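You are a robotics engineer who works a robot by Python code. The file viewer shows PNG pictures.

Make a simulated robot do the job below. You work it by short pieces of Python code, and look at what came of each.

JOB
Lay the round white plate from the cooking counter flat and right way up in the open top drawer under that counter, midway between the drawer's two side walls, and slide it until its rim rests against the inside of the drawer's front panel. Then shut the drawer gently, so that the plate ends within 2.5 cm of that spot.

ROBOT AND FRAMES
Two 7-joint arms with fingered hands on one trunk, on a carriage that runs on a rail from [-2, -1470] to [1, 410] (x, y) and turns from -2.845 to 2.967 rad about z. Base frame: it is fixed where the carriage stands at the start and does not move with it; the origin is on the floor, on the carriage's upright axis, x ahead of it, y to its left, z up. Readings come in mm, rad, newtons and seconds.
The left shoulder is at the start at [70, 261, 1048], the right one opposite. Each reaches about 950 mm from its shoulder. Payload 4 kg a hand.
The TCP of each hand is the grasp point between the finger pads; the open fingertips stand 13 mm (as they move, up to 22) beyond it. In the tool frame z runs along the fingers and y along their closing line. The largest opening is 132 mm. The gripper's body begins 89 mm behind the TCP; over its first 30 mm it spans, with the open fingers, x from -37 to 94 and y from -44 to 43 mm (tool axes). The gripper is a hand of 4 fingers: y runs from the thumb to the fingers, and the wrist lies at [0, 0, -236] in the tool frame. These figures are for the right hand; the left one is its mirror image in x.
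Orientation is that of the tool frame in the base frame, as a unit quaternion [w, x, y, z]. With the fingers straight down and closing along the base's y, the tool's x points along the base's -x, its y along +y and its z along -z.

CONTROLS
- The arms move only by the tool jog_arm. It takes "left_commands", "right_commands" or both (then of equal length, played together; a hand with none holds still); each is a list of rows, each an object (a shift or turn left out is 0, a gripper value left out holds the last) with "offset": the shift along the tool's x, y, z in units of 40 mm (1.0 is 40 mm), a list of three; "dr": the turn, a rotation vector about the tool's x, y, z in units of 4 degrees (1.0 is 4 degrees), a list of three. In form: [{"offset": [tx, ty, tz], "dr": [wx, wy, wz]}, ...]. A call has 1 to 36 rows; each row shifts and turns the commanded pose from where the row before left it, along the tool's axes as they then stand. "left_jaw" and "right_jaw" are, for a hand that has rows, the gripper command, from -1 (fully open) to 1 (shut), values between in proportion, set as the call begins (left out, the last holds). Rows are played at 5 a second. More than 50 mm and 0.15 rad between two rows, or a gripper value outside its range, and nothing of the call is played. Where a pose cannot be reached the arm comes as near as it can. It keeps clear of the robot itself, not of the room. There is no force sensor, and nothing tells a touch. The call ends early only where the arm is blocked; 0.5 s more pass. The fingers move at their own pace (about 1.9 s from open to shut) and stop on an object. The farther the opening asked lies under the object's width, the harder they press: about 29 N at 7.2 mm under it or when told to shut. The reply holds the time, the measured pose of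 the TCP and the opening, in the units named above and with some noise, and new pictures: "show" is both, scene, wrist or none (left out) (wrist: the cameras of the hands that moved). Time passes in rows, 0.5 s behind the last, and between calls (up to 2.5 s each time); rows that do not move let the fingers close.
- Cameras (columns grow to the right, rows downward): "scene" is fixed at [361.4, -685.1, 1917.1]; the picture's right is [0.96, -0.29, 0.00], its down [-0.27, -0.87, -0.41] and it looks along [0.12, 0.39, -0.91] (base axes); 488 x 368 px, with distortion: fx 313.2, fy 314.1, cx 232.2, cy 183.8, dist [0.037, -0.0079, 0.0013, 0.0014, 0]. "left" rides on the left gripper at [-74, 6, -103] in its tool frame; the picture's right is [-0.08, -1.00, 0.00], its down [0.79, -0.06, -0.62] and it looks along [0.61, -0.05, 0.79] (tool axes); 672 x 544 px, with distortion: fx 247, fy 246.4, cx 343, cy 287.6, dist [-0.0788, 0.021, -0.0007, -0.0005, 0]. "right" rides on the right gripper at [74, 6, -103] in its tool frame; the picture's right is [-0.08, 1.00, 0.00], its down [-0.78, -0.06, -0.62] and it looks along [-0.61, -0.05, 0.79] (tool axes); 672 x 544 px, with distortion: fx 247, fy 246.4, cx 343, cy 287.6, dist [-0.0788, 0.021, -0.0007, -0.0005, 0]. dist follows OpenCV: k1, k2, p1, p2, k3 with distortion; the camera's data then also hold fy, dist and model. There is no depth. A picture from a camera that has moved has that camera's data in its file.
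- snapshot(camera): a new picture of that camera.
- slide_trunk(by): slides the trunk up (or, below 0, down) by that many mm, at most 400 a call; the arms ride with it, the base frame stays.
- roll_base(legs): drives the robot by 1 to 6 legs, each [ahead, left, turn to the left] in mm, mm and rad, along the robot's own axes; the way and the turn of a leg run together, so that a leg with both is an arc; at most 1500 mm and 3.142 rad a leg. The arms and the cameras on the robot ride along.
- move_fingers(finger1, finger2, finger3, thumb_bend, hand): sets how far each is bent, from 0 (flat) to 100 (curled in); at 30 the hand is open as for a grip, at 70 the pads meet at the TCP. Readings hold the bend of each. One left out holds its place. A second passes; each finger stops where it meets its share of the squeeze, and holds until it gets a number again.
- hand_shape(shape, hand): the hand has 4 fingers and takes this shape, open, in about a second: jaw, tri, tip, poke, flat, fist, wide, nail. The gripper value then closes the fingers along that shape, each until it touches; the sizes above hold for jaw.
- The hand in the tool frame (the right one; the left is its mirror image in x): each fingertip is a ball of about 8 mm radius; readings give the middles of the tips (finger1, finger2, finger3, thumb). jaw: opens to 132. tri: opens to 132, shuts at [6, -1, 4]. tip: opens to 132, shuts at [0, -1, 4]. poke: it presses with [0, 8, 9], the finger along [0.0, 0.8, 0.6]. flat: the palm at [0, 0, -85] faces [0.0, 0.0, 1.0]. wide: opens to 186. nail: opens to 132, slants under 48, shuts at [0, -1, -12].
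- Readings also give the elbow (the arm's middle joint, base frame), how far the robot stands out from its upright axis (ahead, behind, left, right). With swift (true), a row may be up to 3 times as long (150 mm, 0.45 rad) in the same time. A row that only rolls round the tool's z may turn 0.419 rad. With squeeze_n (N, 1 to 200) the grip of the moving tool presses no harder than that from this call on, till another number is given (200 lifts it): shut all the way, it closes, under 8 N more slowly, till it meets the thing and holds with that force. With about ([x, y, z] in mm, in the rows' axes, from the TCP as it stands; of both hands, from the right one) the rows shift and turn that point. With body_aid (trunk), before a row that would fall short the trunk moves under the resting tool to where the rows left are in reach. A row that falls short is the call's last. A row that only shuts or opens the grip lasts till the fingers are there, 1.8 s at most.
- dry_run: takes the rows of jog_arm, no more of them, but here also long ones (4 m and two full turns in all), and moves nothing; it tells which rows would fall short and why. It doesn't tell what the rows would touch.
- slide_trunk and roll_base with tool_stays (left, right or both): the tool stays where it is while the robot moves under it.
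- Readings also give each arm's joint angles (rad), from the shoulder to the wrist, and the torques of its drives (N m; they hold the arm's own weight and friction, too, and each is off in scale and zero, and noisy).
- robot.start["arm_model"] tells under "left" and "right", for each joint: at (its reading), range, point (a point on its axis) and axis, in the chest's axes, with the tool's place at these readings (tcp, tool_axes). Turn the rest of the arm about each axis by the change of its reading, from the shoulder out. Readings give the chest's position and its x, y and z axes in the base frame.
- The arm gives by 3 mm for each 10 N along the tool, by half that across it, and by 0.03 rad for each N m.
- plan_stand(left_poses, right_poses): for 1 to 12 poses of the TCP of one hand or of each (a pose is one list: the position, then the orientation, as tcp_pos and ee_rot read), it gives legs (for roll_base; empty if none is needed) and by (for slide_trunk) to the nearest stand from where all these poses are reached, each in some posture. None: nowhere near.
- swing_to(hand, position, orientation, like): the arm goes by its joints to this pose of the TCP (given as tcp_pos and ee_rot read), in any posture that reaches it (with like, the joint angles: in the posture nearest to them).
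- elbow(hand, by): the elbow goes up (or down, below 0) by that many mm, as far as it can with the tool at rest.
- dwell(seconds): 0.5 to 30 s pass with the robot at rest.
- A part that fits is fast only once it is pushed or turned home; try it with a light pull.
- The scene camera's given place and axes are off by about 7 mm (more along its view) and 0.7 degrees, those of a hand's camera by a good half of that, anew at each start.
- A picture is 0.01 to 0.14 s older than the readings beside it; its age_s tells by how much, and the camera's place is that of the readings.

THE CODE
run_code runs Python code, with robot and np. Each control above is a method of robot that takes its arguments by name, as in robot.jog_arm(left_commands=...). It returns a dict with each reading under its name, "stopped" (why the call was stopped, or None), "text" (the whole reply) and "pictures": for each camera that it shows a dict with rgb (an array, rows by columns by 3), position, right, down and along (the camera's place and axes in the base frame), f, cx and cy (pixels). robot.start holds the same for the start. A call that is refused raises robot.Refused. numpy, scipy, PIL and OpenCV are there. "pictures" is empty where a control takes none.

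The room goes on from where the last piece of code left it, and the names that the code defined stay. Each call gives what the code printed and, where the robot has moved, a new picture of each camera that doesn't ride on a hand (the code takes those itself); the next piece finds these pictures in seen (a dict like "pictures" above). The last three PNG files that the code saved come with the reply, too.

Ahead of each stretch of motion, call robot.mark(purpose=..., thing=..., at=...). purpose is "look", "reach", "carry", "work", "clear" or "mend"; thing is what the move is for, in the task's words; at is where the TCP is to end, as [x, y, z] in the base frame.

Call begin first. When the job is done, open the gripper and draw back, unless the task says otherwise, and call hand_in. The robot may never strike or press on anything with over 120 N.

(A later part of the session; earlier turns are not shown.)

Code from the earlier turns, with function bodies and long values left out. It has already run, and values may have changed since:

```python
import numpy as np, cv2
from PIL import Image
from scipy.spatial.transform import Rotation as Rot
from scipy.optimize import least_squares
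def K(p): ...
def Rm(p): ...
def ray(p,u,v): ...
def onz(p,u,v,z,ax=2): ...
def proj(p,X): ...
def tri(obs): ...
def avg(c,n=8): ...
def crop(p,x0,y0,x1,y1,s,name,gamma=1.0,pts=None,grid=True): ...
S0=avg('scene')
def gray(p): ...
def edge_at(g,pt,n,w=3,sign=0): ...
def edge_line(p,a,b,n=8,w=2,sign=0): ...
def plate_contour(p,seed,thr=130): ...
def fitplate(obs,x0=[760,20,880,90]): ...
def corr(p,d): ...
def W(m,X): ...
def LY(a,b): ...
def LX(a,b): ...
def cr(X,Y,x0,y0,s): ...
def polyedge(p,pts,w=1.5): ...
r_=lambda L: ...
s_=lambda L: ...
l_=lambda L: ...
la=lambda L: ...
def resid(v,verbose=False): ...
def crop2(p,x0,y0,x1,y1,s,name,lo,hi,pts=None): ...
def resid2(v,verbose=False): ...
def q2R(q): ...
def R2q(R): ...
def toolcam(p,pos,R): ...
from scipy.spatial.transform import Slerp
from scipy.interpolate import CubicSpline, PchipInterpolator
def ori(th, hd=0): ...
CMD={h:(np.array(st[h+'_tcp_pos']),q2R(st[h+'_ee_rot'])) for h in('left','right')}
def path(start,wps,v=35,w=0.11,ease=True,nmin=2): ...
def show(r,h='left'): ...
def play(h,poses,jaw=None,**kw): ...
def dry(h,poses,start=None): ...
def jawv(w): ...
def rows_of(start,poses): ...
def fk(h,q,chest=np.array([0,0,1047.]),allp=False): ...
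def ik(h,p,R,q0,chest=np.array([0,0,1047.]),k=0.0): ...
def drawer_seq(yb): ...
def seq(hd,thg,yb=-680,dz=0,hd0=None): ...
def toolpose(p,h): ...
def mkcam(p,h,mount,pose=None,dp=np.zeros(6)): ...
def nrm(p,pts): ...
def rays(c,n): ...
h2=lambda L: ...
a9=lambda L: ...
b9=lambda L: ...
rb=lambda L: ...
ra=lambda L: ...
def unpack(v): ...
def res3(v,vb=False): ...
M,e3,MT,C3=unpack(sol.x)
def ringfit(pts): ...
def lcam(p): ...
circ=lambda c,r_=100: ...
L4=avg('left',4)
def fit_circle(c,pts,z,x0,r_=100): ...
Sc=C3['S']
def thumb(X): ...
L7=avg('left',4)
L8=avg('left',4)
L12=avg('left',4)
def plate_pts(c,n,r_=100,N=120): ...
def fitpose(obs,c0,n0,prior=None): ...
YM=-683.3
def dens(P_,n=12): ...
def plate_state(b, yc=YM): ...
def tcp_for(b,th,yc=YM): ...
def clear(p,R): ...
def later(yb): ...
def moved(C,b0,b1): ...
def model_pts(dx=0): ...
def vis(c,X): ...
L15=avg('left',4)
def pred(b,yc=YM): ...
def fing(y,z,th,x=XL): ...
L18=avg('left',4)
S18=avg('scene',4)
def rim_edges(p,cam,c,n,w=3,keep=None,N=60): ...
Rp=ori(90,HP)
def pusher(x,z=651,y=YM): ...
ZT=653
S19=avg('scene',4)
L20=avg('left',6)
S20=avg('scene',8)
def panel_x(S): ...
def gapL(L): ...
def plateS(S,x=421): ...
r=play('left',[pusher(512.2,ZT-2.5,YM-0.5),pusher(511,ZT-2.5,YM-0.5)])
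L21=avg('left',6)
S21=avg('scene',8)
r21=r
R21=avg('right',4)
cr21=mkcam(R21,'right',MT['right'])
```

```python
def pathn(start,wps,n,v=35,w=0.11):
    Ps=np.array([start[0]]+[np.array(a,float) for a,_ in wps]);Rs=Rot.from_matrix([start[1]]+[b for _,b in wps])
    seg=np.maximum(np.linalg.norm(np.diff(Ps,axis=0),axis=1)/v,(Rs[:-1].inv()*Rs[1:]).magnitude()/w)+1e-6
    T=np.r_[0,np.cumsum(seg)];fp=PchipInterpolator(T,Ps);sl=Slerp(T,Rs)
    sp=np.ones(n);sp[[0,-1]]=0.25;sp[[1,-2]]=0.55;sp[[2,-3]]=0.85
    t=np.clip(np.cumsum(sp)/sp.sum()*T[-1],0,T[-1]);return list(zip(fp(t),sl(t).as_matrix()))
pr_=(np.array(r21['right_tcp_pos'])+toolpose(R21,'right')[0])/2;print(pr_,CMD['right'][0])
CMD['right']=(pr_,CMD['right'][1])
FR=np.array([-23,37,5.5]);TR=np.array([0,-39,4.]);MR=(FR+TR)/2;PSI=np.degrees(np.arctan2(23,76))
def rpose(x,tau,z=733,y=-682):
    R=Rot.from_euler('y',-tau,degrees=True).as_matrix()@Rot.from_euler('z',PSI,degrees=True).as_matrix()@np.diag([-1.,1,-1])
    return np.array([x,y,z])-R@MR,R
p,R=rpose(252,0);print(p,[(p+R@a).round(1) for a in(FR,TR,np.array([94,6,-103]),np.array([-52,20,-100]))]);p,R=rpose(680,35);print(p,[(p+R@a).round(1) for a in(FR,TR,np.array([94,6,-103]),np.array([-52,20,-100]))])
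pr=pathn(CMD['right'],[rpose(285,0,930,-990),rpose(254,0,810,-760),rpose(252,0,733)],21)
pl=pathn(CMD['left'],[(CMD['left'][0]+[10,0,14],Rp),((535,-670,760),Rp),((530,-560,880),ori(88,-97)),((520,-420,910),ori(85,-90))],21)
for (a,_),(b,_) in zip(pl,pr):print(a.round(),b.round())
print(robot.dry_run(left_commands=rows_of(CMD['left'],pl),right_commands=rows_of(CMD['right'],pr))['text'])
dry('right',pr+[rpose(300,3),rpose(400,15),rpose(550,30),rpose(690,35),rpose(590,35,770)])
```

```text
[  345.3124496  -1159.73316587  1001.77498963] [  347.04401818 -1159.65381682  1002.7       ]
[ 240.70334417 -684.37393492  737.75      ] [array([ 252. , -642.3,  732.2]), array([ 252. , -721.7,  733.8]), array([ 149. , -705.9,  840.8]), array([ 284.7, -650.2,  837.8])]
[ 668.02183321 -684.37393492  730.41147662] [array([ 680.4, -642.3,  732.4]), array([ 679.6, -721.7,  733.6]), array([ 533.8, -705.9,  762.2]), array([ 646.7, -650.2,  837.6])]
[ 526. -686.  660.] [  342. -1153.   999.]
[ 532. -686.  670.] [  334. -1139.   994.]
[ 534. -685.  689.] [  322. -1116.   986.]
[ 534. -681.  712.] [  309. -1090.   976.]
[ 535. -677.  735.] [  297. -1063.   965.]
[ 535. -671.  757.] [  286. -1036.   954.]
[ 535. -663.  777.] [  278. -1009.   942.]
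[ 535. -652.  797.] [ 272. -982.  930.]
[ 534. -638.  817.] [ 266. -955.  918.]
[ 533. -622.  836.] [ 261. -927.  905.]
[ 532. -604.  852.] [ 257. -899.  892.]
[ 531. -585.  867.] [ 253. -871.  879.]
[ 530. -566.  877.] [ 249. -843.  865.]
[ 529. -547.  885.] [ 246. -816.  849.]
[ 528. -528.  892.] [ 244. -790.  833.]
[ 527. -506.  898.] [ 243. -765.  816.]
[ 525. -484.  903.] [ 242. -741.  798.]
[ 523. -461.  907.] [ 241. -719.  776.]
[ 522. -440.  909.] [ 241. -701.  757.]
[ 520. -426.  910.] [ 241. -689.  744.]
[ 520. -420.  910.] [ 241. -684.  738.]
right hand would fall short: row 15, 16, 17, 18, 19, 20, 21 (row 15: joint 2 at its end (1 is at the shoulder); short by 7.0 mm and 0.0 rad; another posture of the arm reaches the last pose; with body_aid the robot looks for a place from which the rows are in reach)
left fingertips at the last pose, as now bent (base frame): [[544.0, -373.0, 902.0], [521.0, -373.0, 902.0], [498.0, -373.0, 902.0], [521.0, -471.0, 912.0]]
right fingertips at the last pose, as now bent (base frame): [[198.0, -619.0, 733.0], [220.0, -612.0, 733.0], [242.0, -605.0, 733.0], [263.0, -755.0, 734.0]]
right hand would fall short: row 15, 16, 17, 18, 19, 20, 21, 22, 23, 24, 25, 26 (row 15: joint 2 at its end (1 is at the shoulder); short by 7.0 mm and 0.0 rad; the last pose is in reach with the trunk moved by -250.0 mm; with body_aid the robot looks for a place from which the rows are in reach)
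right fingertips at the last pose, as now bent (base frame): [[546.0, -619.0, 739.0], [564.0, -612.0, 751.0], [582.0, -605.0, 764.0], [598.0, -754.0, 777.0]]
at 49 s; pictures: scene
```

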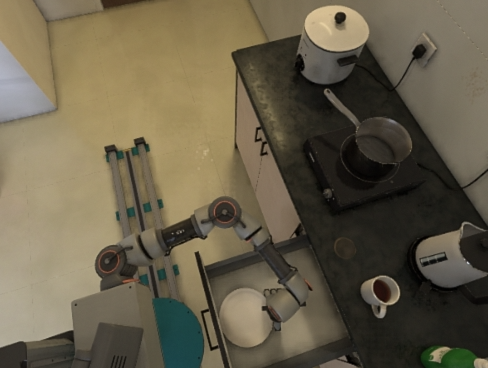

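```python
FL=np.array([-22.7,47.8,4.4]);TBL=np.array([0,-49,3.7]);ML=(FL+TBL)/2;PS=np.degrees(np.arctan2(22.7,96.8))
def lpose(x,tau,z=736.5,y=-681):
    R=Rot.from_euler('y',-tau,degrees=True).as_matrix()@Rot.from_euler('z',PS,degrees=True).as_matrix()@np.diag([-1.,1,-1])
    return np.array([x,y,z])-R@ML,R
for a in[(249,3),(681,50)]:
    p,R=lpose(*a);print(p.round(1),[(p+R@np.array(b)).round(1).tolist() for b in(FL,TBL,[-94,6,-89],[-94,-20,-89],[52,20,-100],[0,0,-236])])
pl=path(CMD['left'],[(CMD['left'][0]+[8,0,14],Rp),((505,-685,760),ori(90,-98)),((420,-684,846),ori(90,-88)),((300,-683,850),ori(90,-80)),lpose(250,2,800),lpose(249,3)],v=32)
for p,R in pl:print(p.round())
dry('left',pl+[lpose(265,3),lpose(300,8),lpose(400,25),lpose(550,45),lpose(683,50),lpose(570,50,775)])
```

```text
[ 237.6 -683.   740. ] [[249.0, -631.3, 736.2], [249.0, -730.7, 736.8], [323.0, -655.7, 833.6], [328.9, -681.0, 833.9], [177.3, -675.4, 836.9], [225.3, -683.0, 975.6]]
[ 670.7 -683.   730.5] [[681.3, -631.3, 736.3], [680.7, -730.7, 736.7], [660.5, -655.7, 856.8], [664.3, -681.0, 861.3], [558.6, -675.4, 752.5], [489.9, -683.0, 882.2]]
[ 529. -686.  665.]
[ 529. -686.  686.]
[ 522. -686.  716.]
[ 511. -685.  746.]
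[ 499. -685.  772.]
[ 481. -685.  801.]
[ 458. -684.  826.]
[ 433. -684.  843.]
[ 407. -684.  847.]
[ 377. -684.  848.]
[ 344. -683.  849.]
[ 313. -683.  850.]
[ 284. -683.  847.]
[ 254. -683.  828.]
[ 239. -683.  804.]
[ 238. -683.  777.]
[ 238. -683.  752.]
[ 238. -683.  740.]
every row is in reach
left fingertips at the last pose, as now bent (base frame): [[572.0, -632.0, 775.0], [558.0, -637.0, 758.0], [543.0, -642.0, 741.0], [570.0, -732.0, 776.0]]
at 49 s; pictures: scene
```

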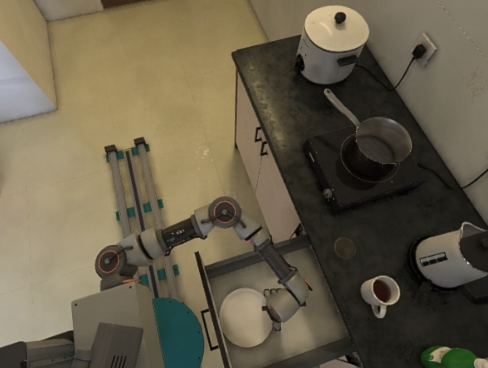

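```python
robot.mark(purpose='reach',thing='top drawer',at=[float(a) for a in pl[-1][0]])
r=play('left',pl)
L22=avg('left',6);S22=avg('scene',6);r22=r;c22=lcam(L22)
hb=[[273.3,y,736.4] for y in np.linspace(-622,-740,8)]
crop(L22,0,0,672,544,2,'a.png',0.7,pts=np.r_[vis(c22,hb),vis(c22,model_pts(-1.7)),vis(c22,plate_pts([419,-682,657],[0,0,1],N=40))])
crop(S22,130,220,380,368,5,'b.png',0.7)
```

```text
t 52.7 stopped None
left tcp [ 237.9 -685.1  738.2] err [ 0.3 -2.1 -1.8] rot err [ 0.12 -0.1   0.13] w 80.3 bend [46.0, 46.0, 46.0, 46.0]
 tips tool [[-22.7, 47.8, 4.4], [0.4, 47.6, 4.9], [23.8, 48.1, 5.0], [-0.2, -50.4, 4.1]]
 tips base [[249.2, -633.3, 734.5], [226.8, -638.9, 732.8], [204.0, -643.8, 731.5], [249.9, -734.1, 734.6]]
 q [2.154, 0.056, -1.756, 2.21, -1.206, 1.155, 0.689] tau [15.09, 3.12, 5.93, -2.44, 0.62, 0.29, -0.07] elbow [387.1, -423.8, 1109.7] chest [-1.0, -675.3, 906.3]
at 53 s; pictures: scene, a.png, b.png
```

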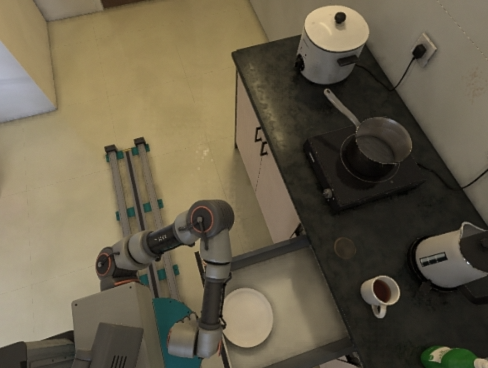

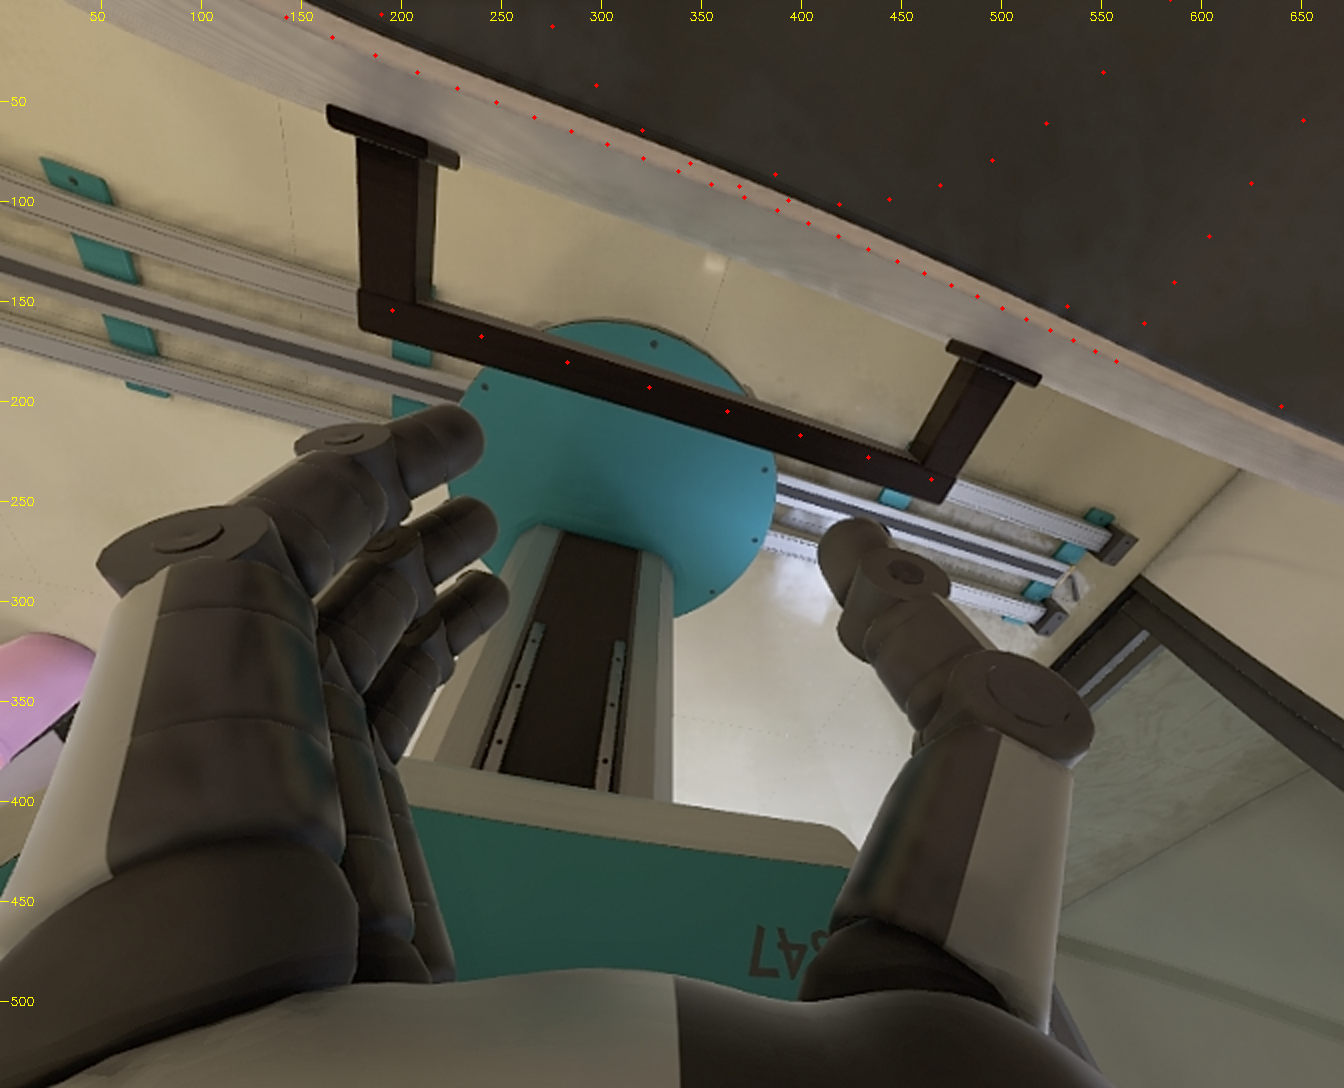

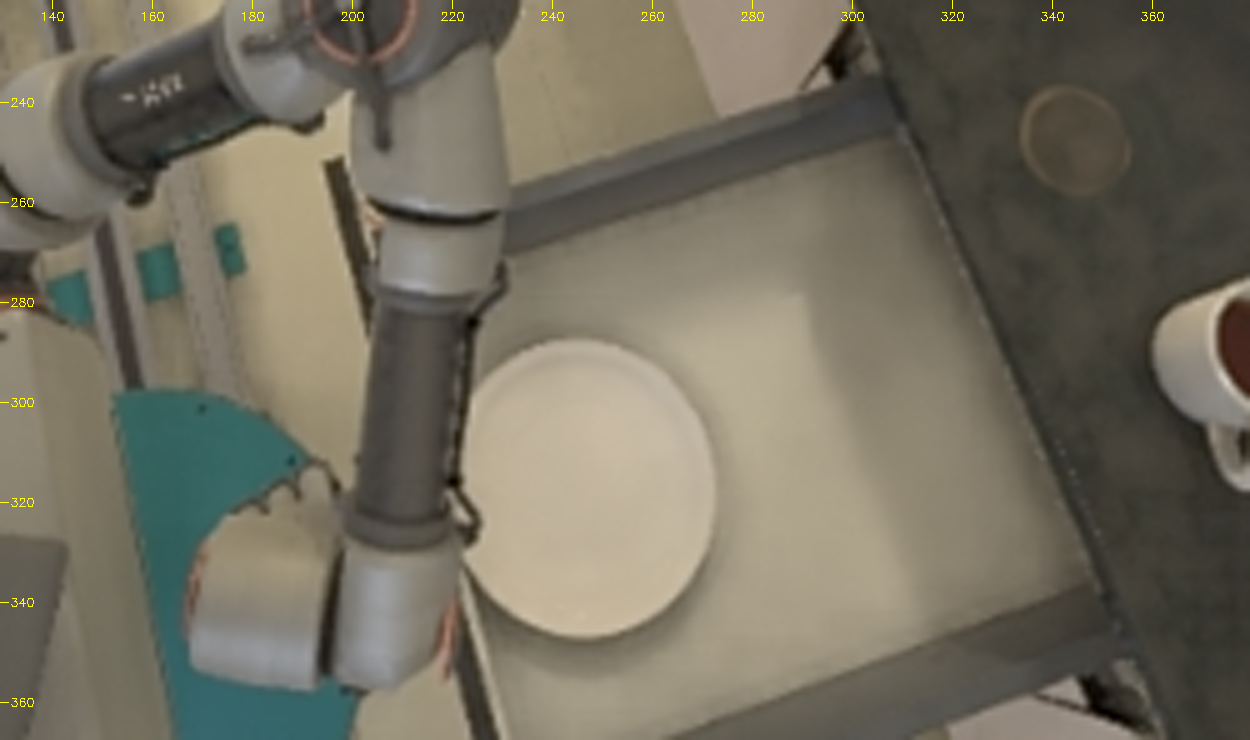

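```python
print(plateS(S22,419))
steps=[5,5,4,5,8,12,16]+[20]*15+[17,14,10,7,3]
xs=249+np.cumsum(steps);print(xs)
tau=lambda x:3+47*(lambda s:s*s*(3-2*s))(np.clip((x-262)/(600-262),0,1))
ps=[lpose(x,tau(x),737.5,-679.5) for x in xs]
dry('left',ps)
robot.mark(purpose='work',thing='top drawer',at=[float(a) for a in lpose(681,50,737.5,-679.5)[0]])
r=play('left',ps)
L23=avg('left',6);S23=avg('scene',6);R23=avg('right',6);r23=r;c23=lcam(L23)
crop(L23,0,0,672,544,2,'a.png',0.7)
crop(S23,200,190,420,368,6,'b.png',0.7)
crop(R23,340,100,672,440,3,'c.png',0.6)
```

```text
(array([ 418.7, -682.8]), np.float64(0.52))
[254 259 263 268 276 288 304 324 344 364 384 404 424 444 464 484 504 524
 544 564 584 604 621 635 645 652 655]
every row is in reach
left fingertips at the last pose, as now bent (base frame): [[657.0, -630.0, 737.0], [643.0, -635.0, 720.0], [628.0, -640.0, 703.0], [656.0, -730.0, 738.0]]
t 58.5 stopped None
left tcp [ 645.9 -681.4  733. ] err [1.2 0.1 1.5] rot err [ 0.07 -0.15 -0.23] w 80.7 bend [46.0, 46.0, 46.0, 46.0]
 tips tool [[-22.7, 47.8, 4.4], [0.4, 47.6, 4.9], [23.8, 48.1, 5.0], [-0.2, -50.4, 4.1]]
 tips base [[656.7, -629.7, 738.8], [642.6, -635.1, 721.3], [628.0, -639.9, 703.6], [656.3, -730.5, 739.3]]
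 q [2.11, 0.051, -2.159, 1.665, -2.023, 1.045, 0.499] tau [20.68, 1.1, 6.21, -3.96, -0.3, 0.65, -0.02] elbow [400.1, -423.3, 1081.0] chest [-0.7, -675.0, 905.8]
at 58 s; pictures: scene, a.png, b.png, c.png
```

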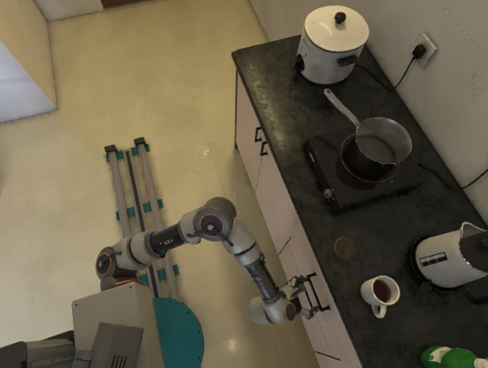

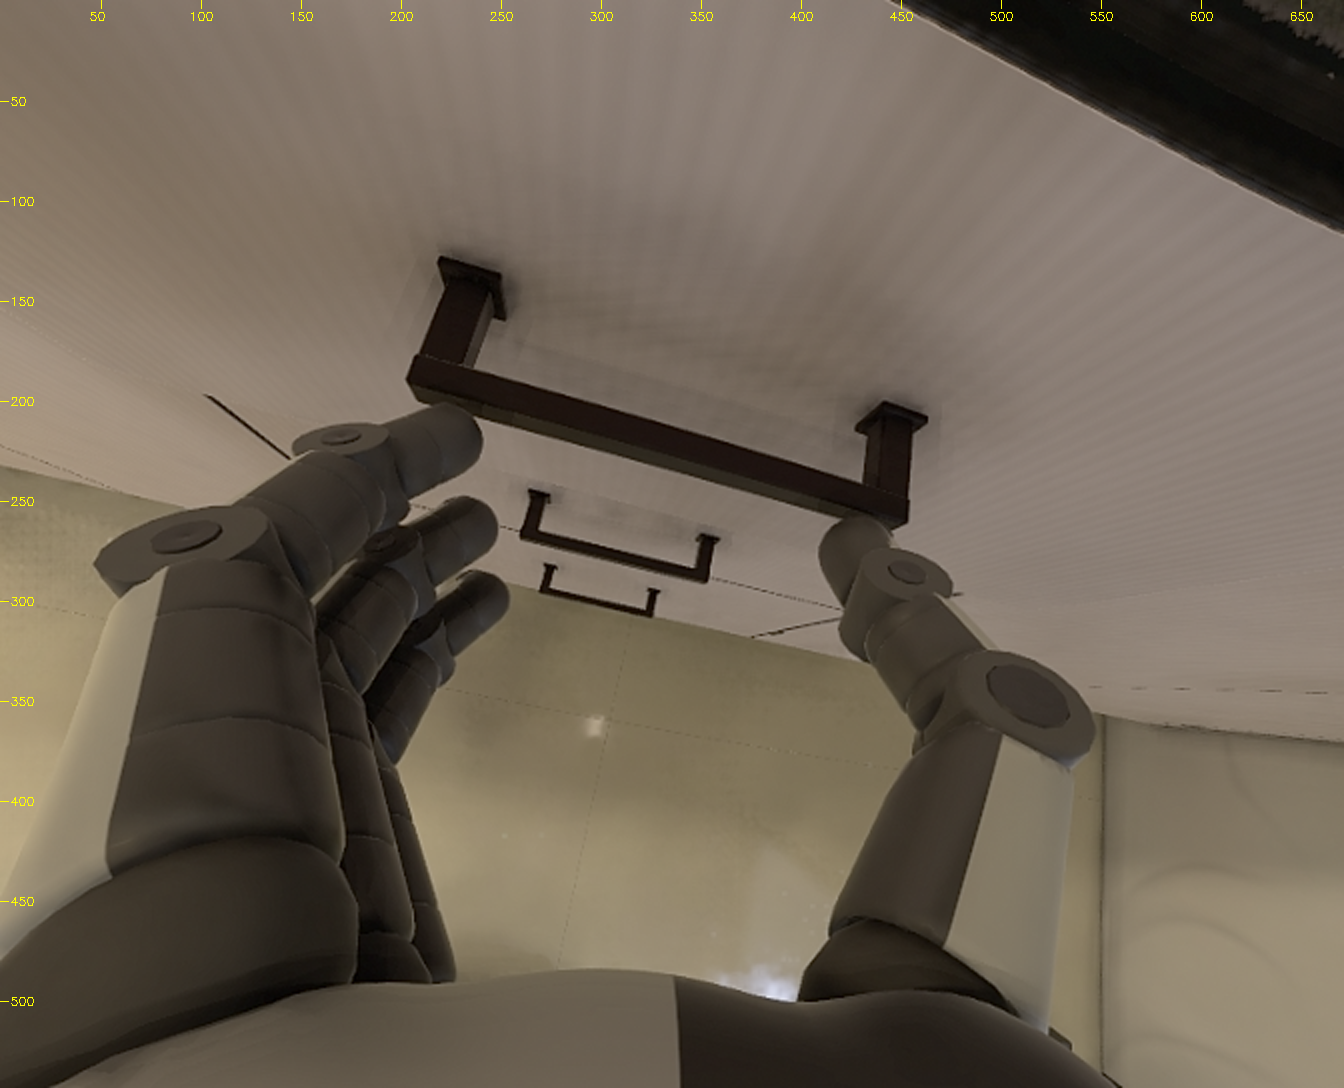

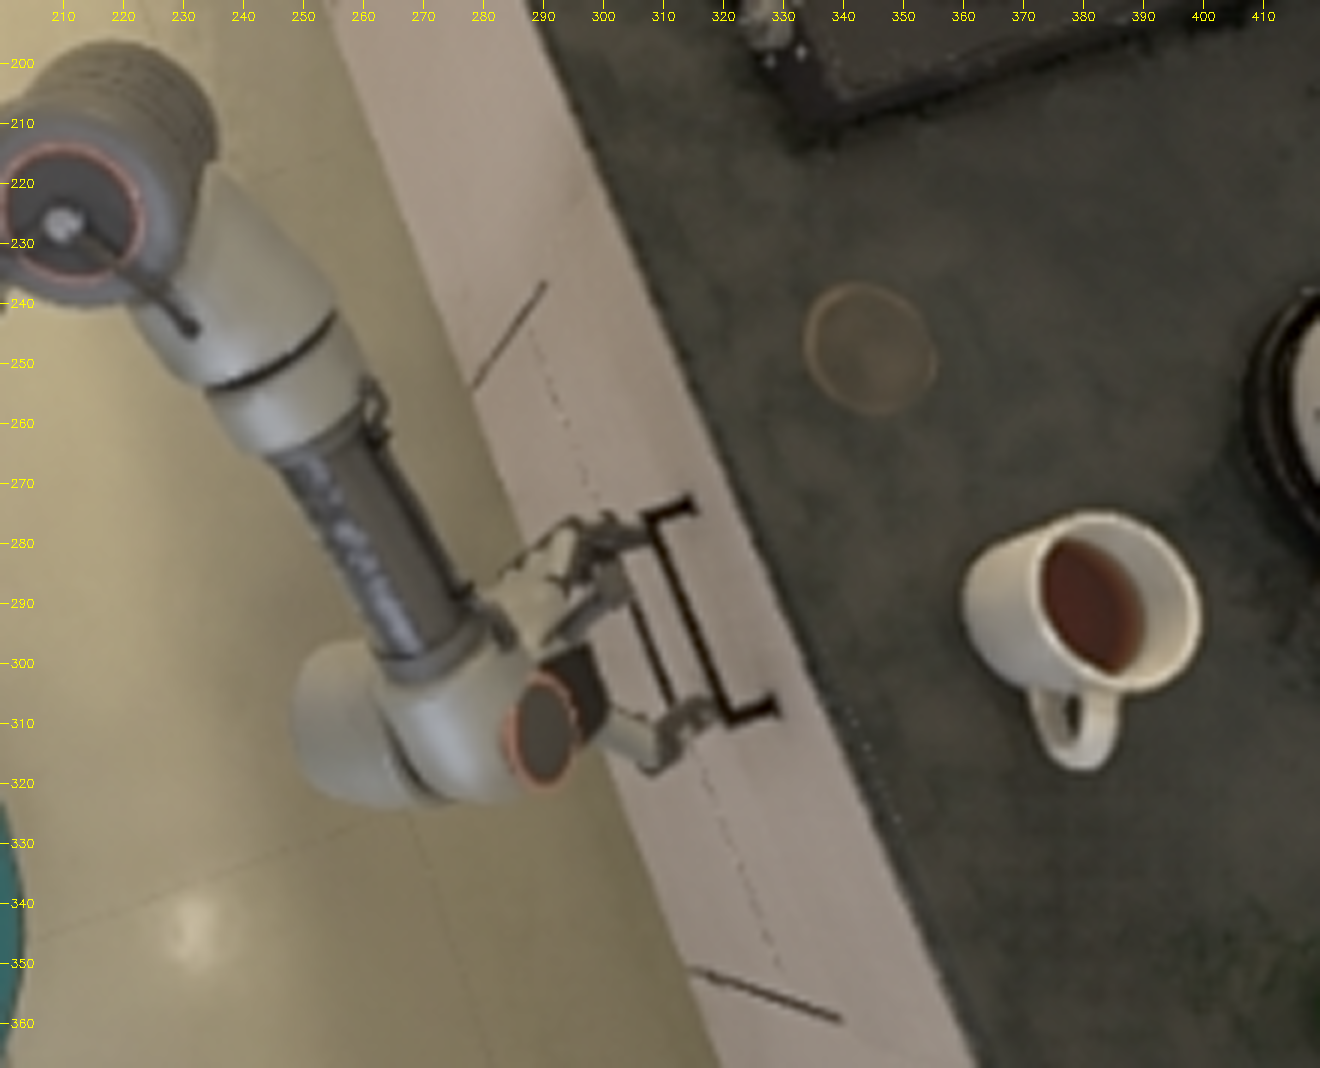

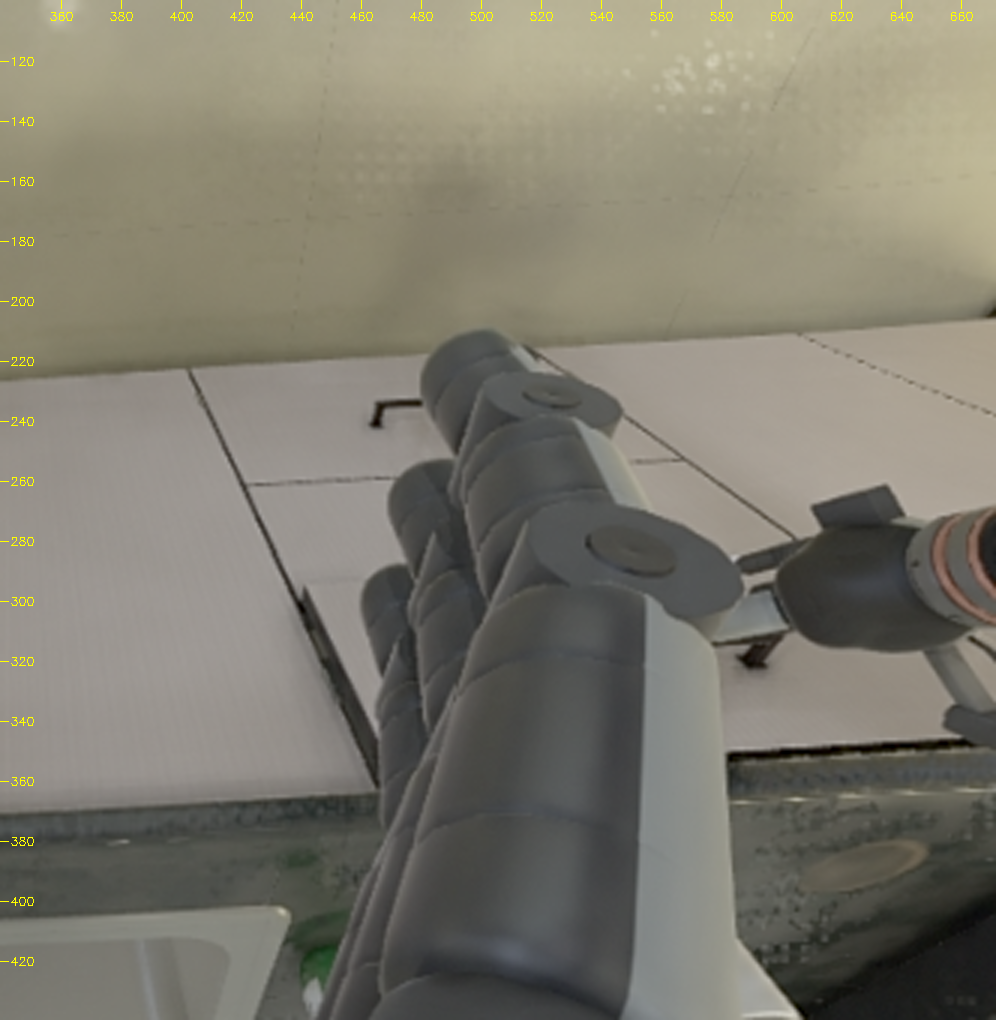

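```python
crop2(L23,190,110,480,320,5,'a.png',0,140)
def handles(cam,top,second,third=None):
    A=[onz(cam,*uv,741.4) for uv in top];print('top',np.round(A,1))
    w=A[0][1]-A[1][1]
    for nm,hh in(('2nd',second),('3rd',third)):
        if hh is None: continue
        s=least_squares(lambda z:onz(cam,*hh[0],z[0])[1]-onz(cam,*hh[1],z[0])[1]-w,[500.]);print(nm,np.round([onz(cam,*uv,s.x[0]) for uv in hh],1))
handles(c23,h2([(407,378),(909,509)]),h2([(520,534),(709,579)]),h2([(540,590),(654,614)]))
cr23=mkcam(R23,'right',MT['right'])
print('fronts',tri([(cr23,421.5,261),(Sc,314.3,351)]))
```

```text
top [[ 669.  -618.6  741.4]
 [ 672.5 -744.8  741.4]]
2nd [[ 692.  -619.2  532.7]
 [ 692.5 -745.4  532.7]]
3rd [[ 692.7 -620.1  306.6]
 [ 694.6 -746.3  306.6]]
fronts (array([ 684.17678275, -915.38314655,  426.30828704]), [array([ 7.3, -7.9]), array([7.8, 4.3])])
at 58 s; pictures: a.png
```

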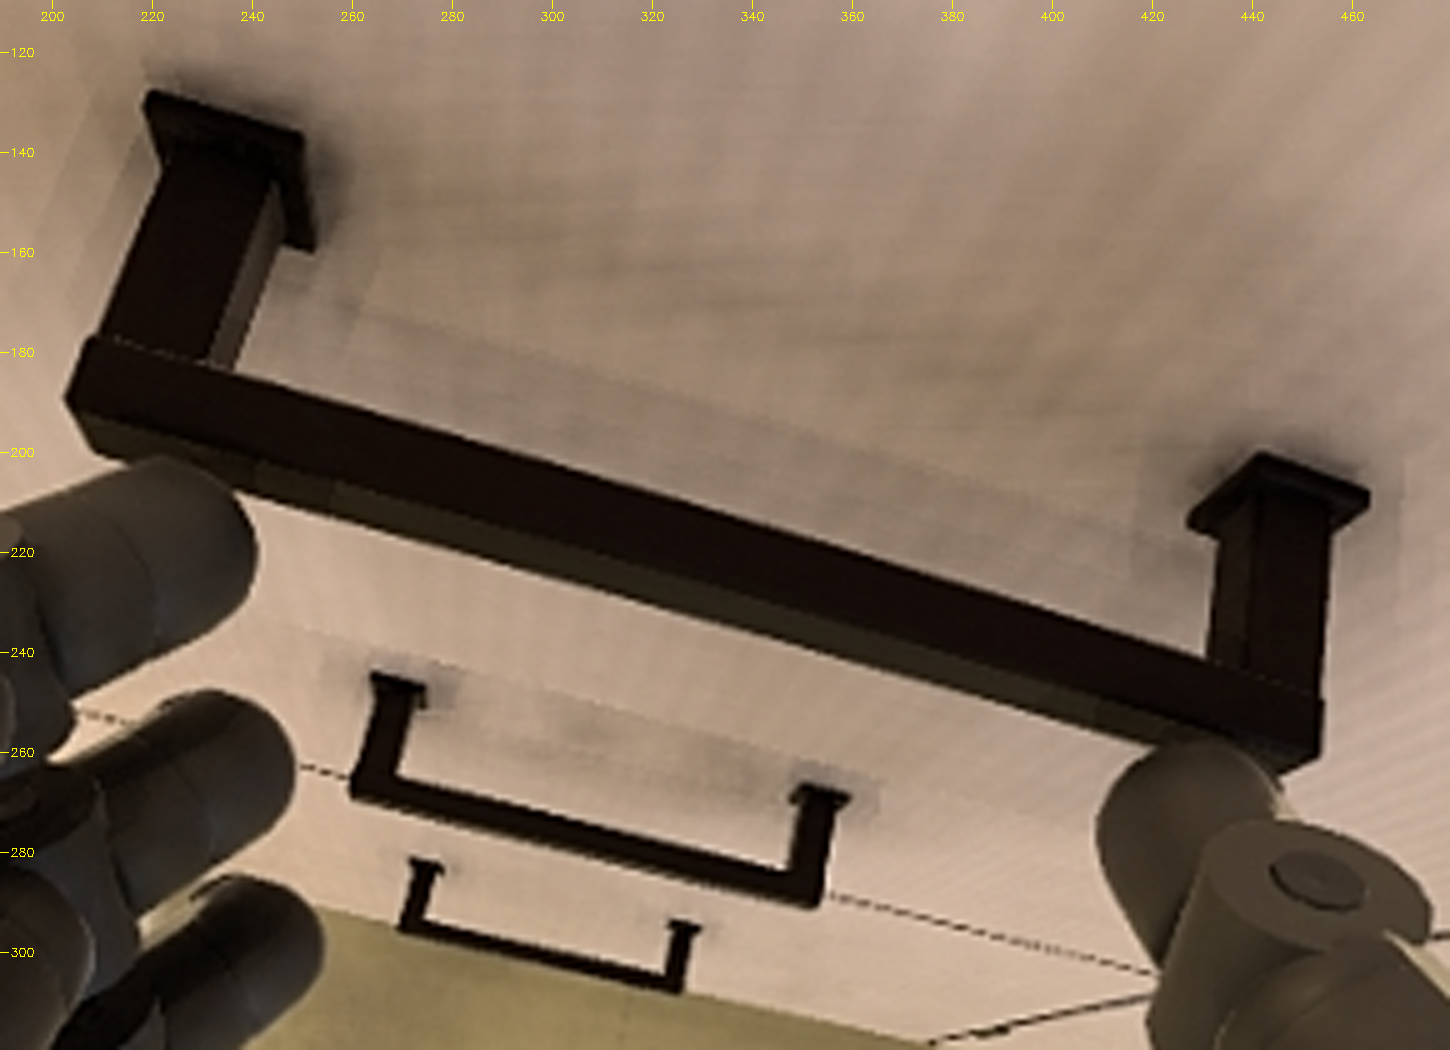

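```python
L24=avg('left',3);print(np.abs(gray(L24)-gray(L23))[110:270,190:480].mean())
xs=[658,661,664.5,668,671.5,675,678,680.5,682.5,684]
r=play('left',[lpose(x,50,736.5,-679.5) for x in xs])
L25=avg('left',6);S25=avg('scene',6);R25=avg('right',6);r25=r;c25=lcam(L25)
crop2(L25,150,90,500,340,4,'a.png',0,140)
crop(S25,200,190,420,368,6,'b.png',0.7)
crop(R25,380,200,672,400,4,'c.png',0.6)
```

```text
2.6592097701149426
t 60.9 stopped None
left tcp [ 670.3 -682.6  730. ] err [-3.4 -1.1 -0.5] rot err [ 0.   -0.04 -0.66] w 80.2 bend [45.0, 46.0, 46.0, 46.0]
 tips tool [[-22.5, 49.0, 5.2], [0.4, 47.6, 4.9], [23.8, 48.1, 5.0], [-0.3, -47.5, 3.2]]
 tips base [[681.8, -629.9, 734.9], [667.4, -636.3, 718.2], [652.7, -641.0, 700.6], [679.4, -728.9, 736.5]]
 q [2.077, 0.054, -2.162, 1.583, -2.018, 1.005, 0.428] tau [23.82, 4.52, 4.42, -8.64, -2.38, 0.92, 0.13] elbow [405.3, -423.1, 1073.2] chest [-2.5, -676.2, 906.9]
at 61 s; pictures: scene, a.png, b.png, c.png
```

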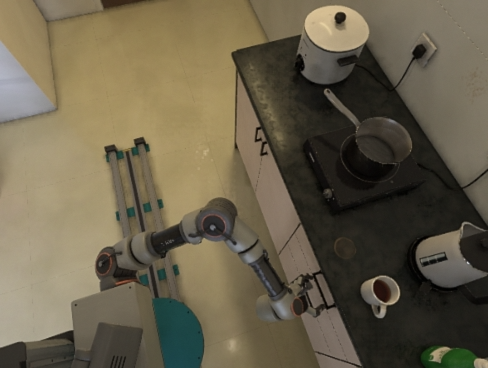

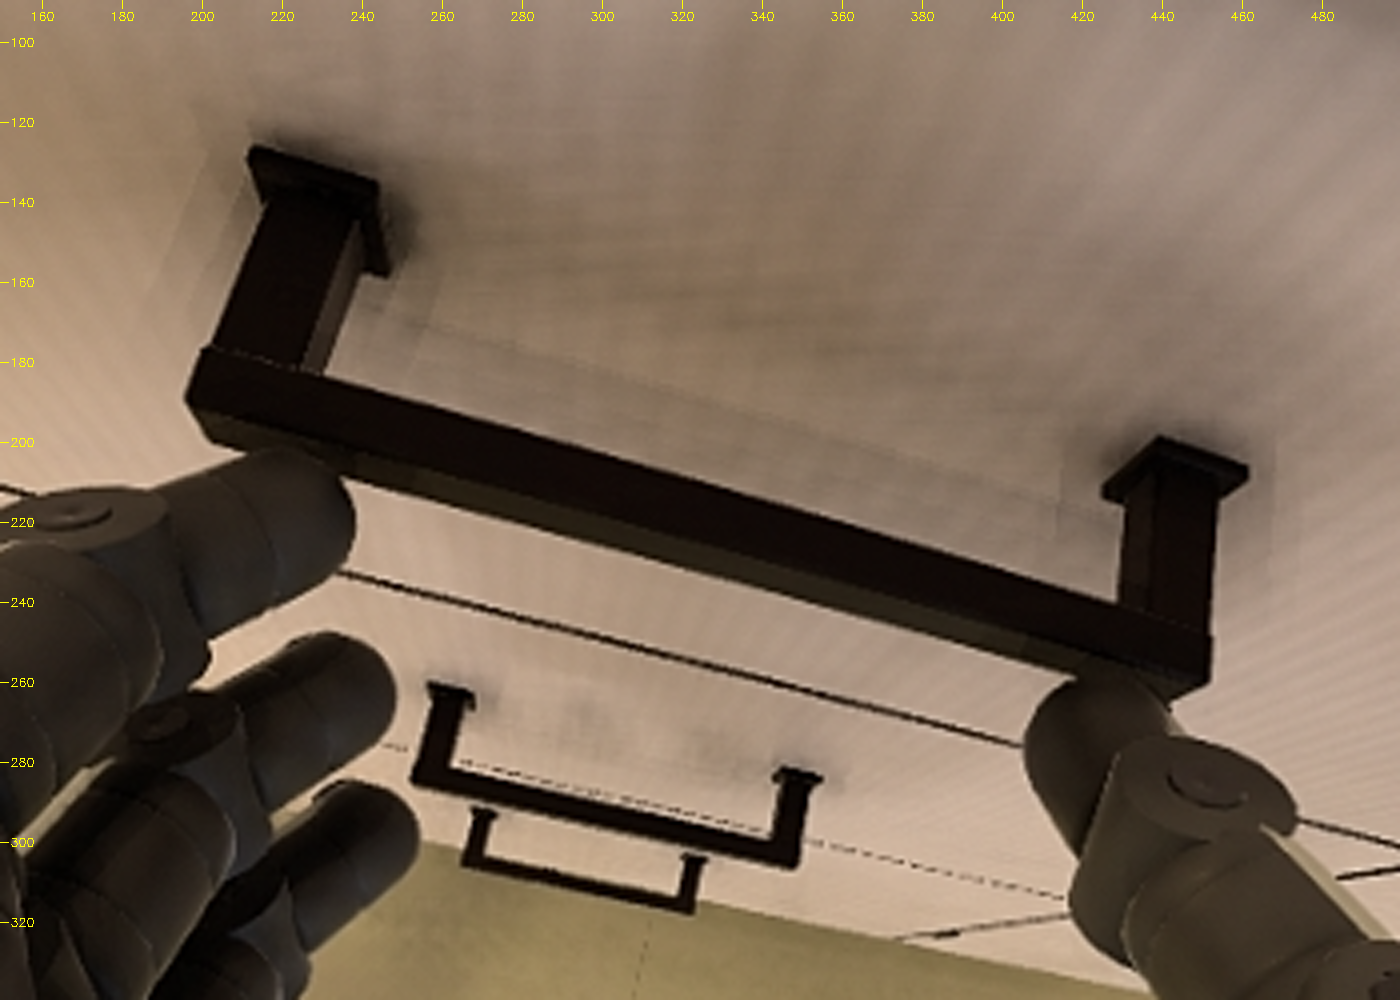

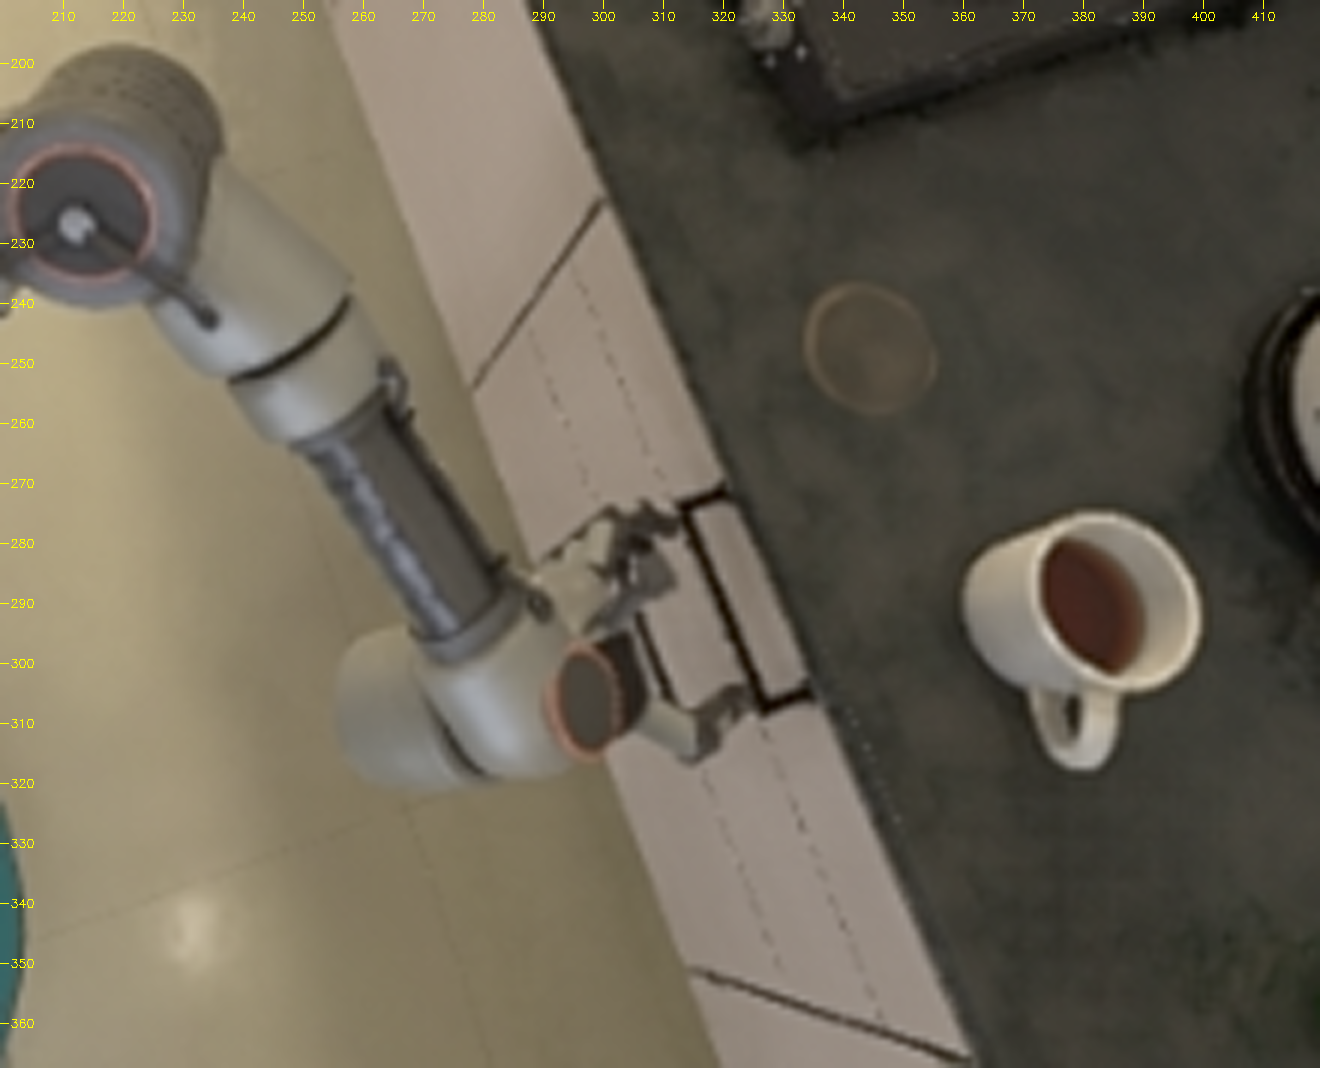

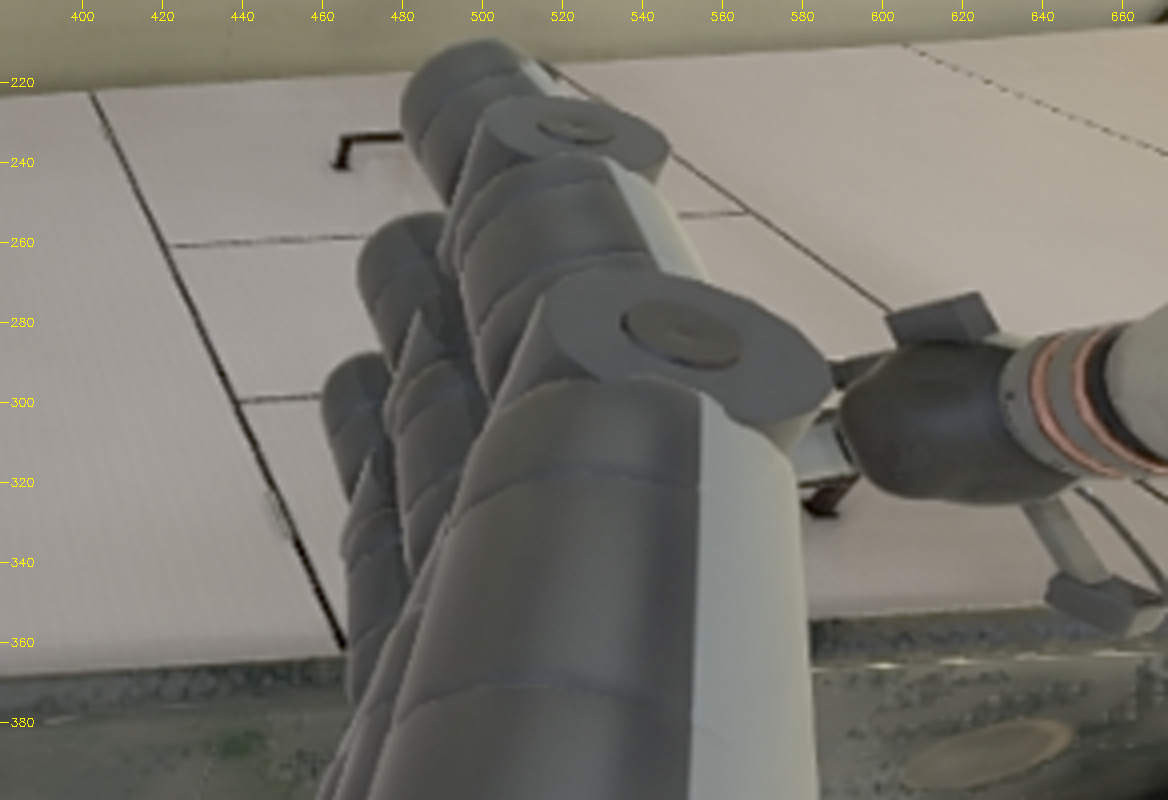

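```python
ps=path(CMD['left'],[lpose(650,50,738,-679.5),lpose(540,45,775,-679.5)],v=28)
robot.mark(purpose='clear',thing='top drawer',at=[float(a) for a in ps[-1][0]])
r=play('left',ps,jaw=-1.0)
L26=avg('left',6);S26=avg('scene',6);R26=avg('right',6)
crop(S26,0,0,488,368,3,'a.png',0.8,grid=False)
d=np.abs(gray(S26)-gray(S0));Image.fromarray(np.clip(d*4,0,255).astype(np.uint8)).resize((976,736)).save('b.png')
crop(R26,380,200,672,400,4,'c.png',0.6)
```

```text
t 63.1 stopped None
left tcp [ 530.6 -682.1  768.9] err [ 1.4 -0.6 -1.1] rot err [ 0.1  -0.47  0.17] w 130.9 bend [30.0, 30.0, 30.0, 31.0]
 tips tool [[-23.4, 73.9, 4.8], [-0.6, 73.3, 5.0], [22.8, 74.3, 5.1], [-0.3, -75.1, 2.6]]
 tips base [[537.9, -604.8, 769.9], [522.6, -610.6, 754.0], [506.6, -615.0, 737.5], [544.9, -755.1, 779.4]]
 q [2.25, 0.077, -2.033, 1.943, -1.864, 1.187, 0.611] tau [18.12, 3.08, 5.82, -3.8, -0.26, 0.52, -0.13] elbow [370.0, -416.6, 1131.0] chest [-0.6, -675.1, 907.1]
at 63 s; pictures: scene, a.png, b.png, c.png
```

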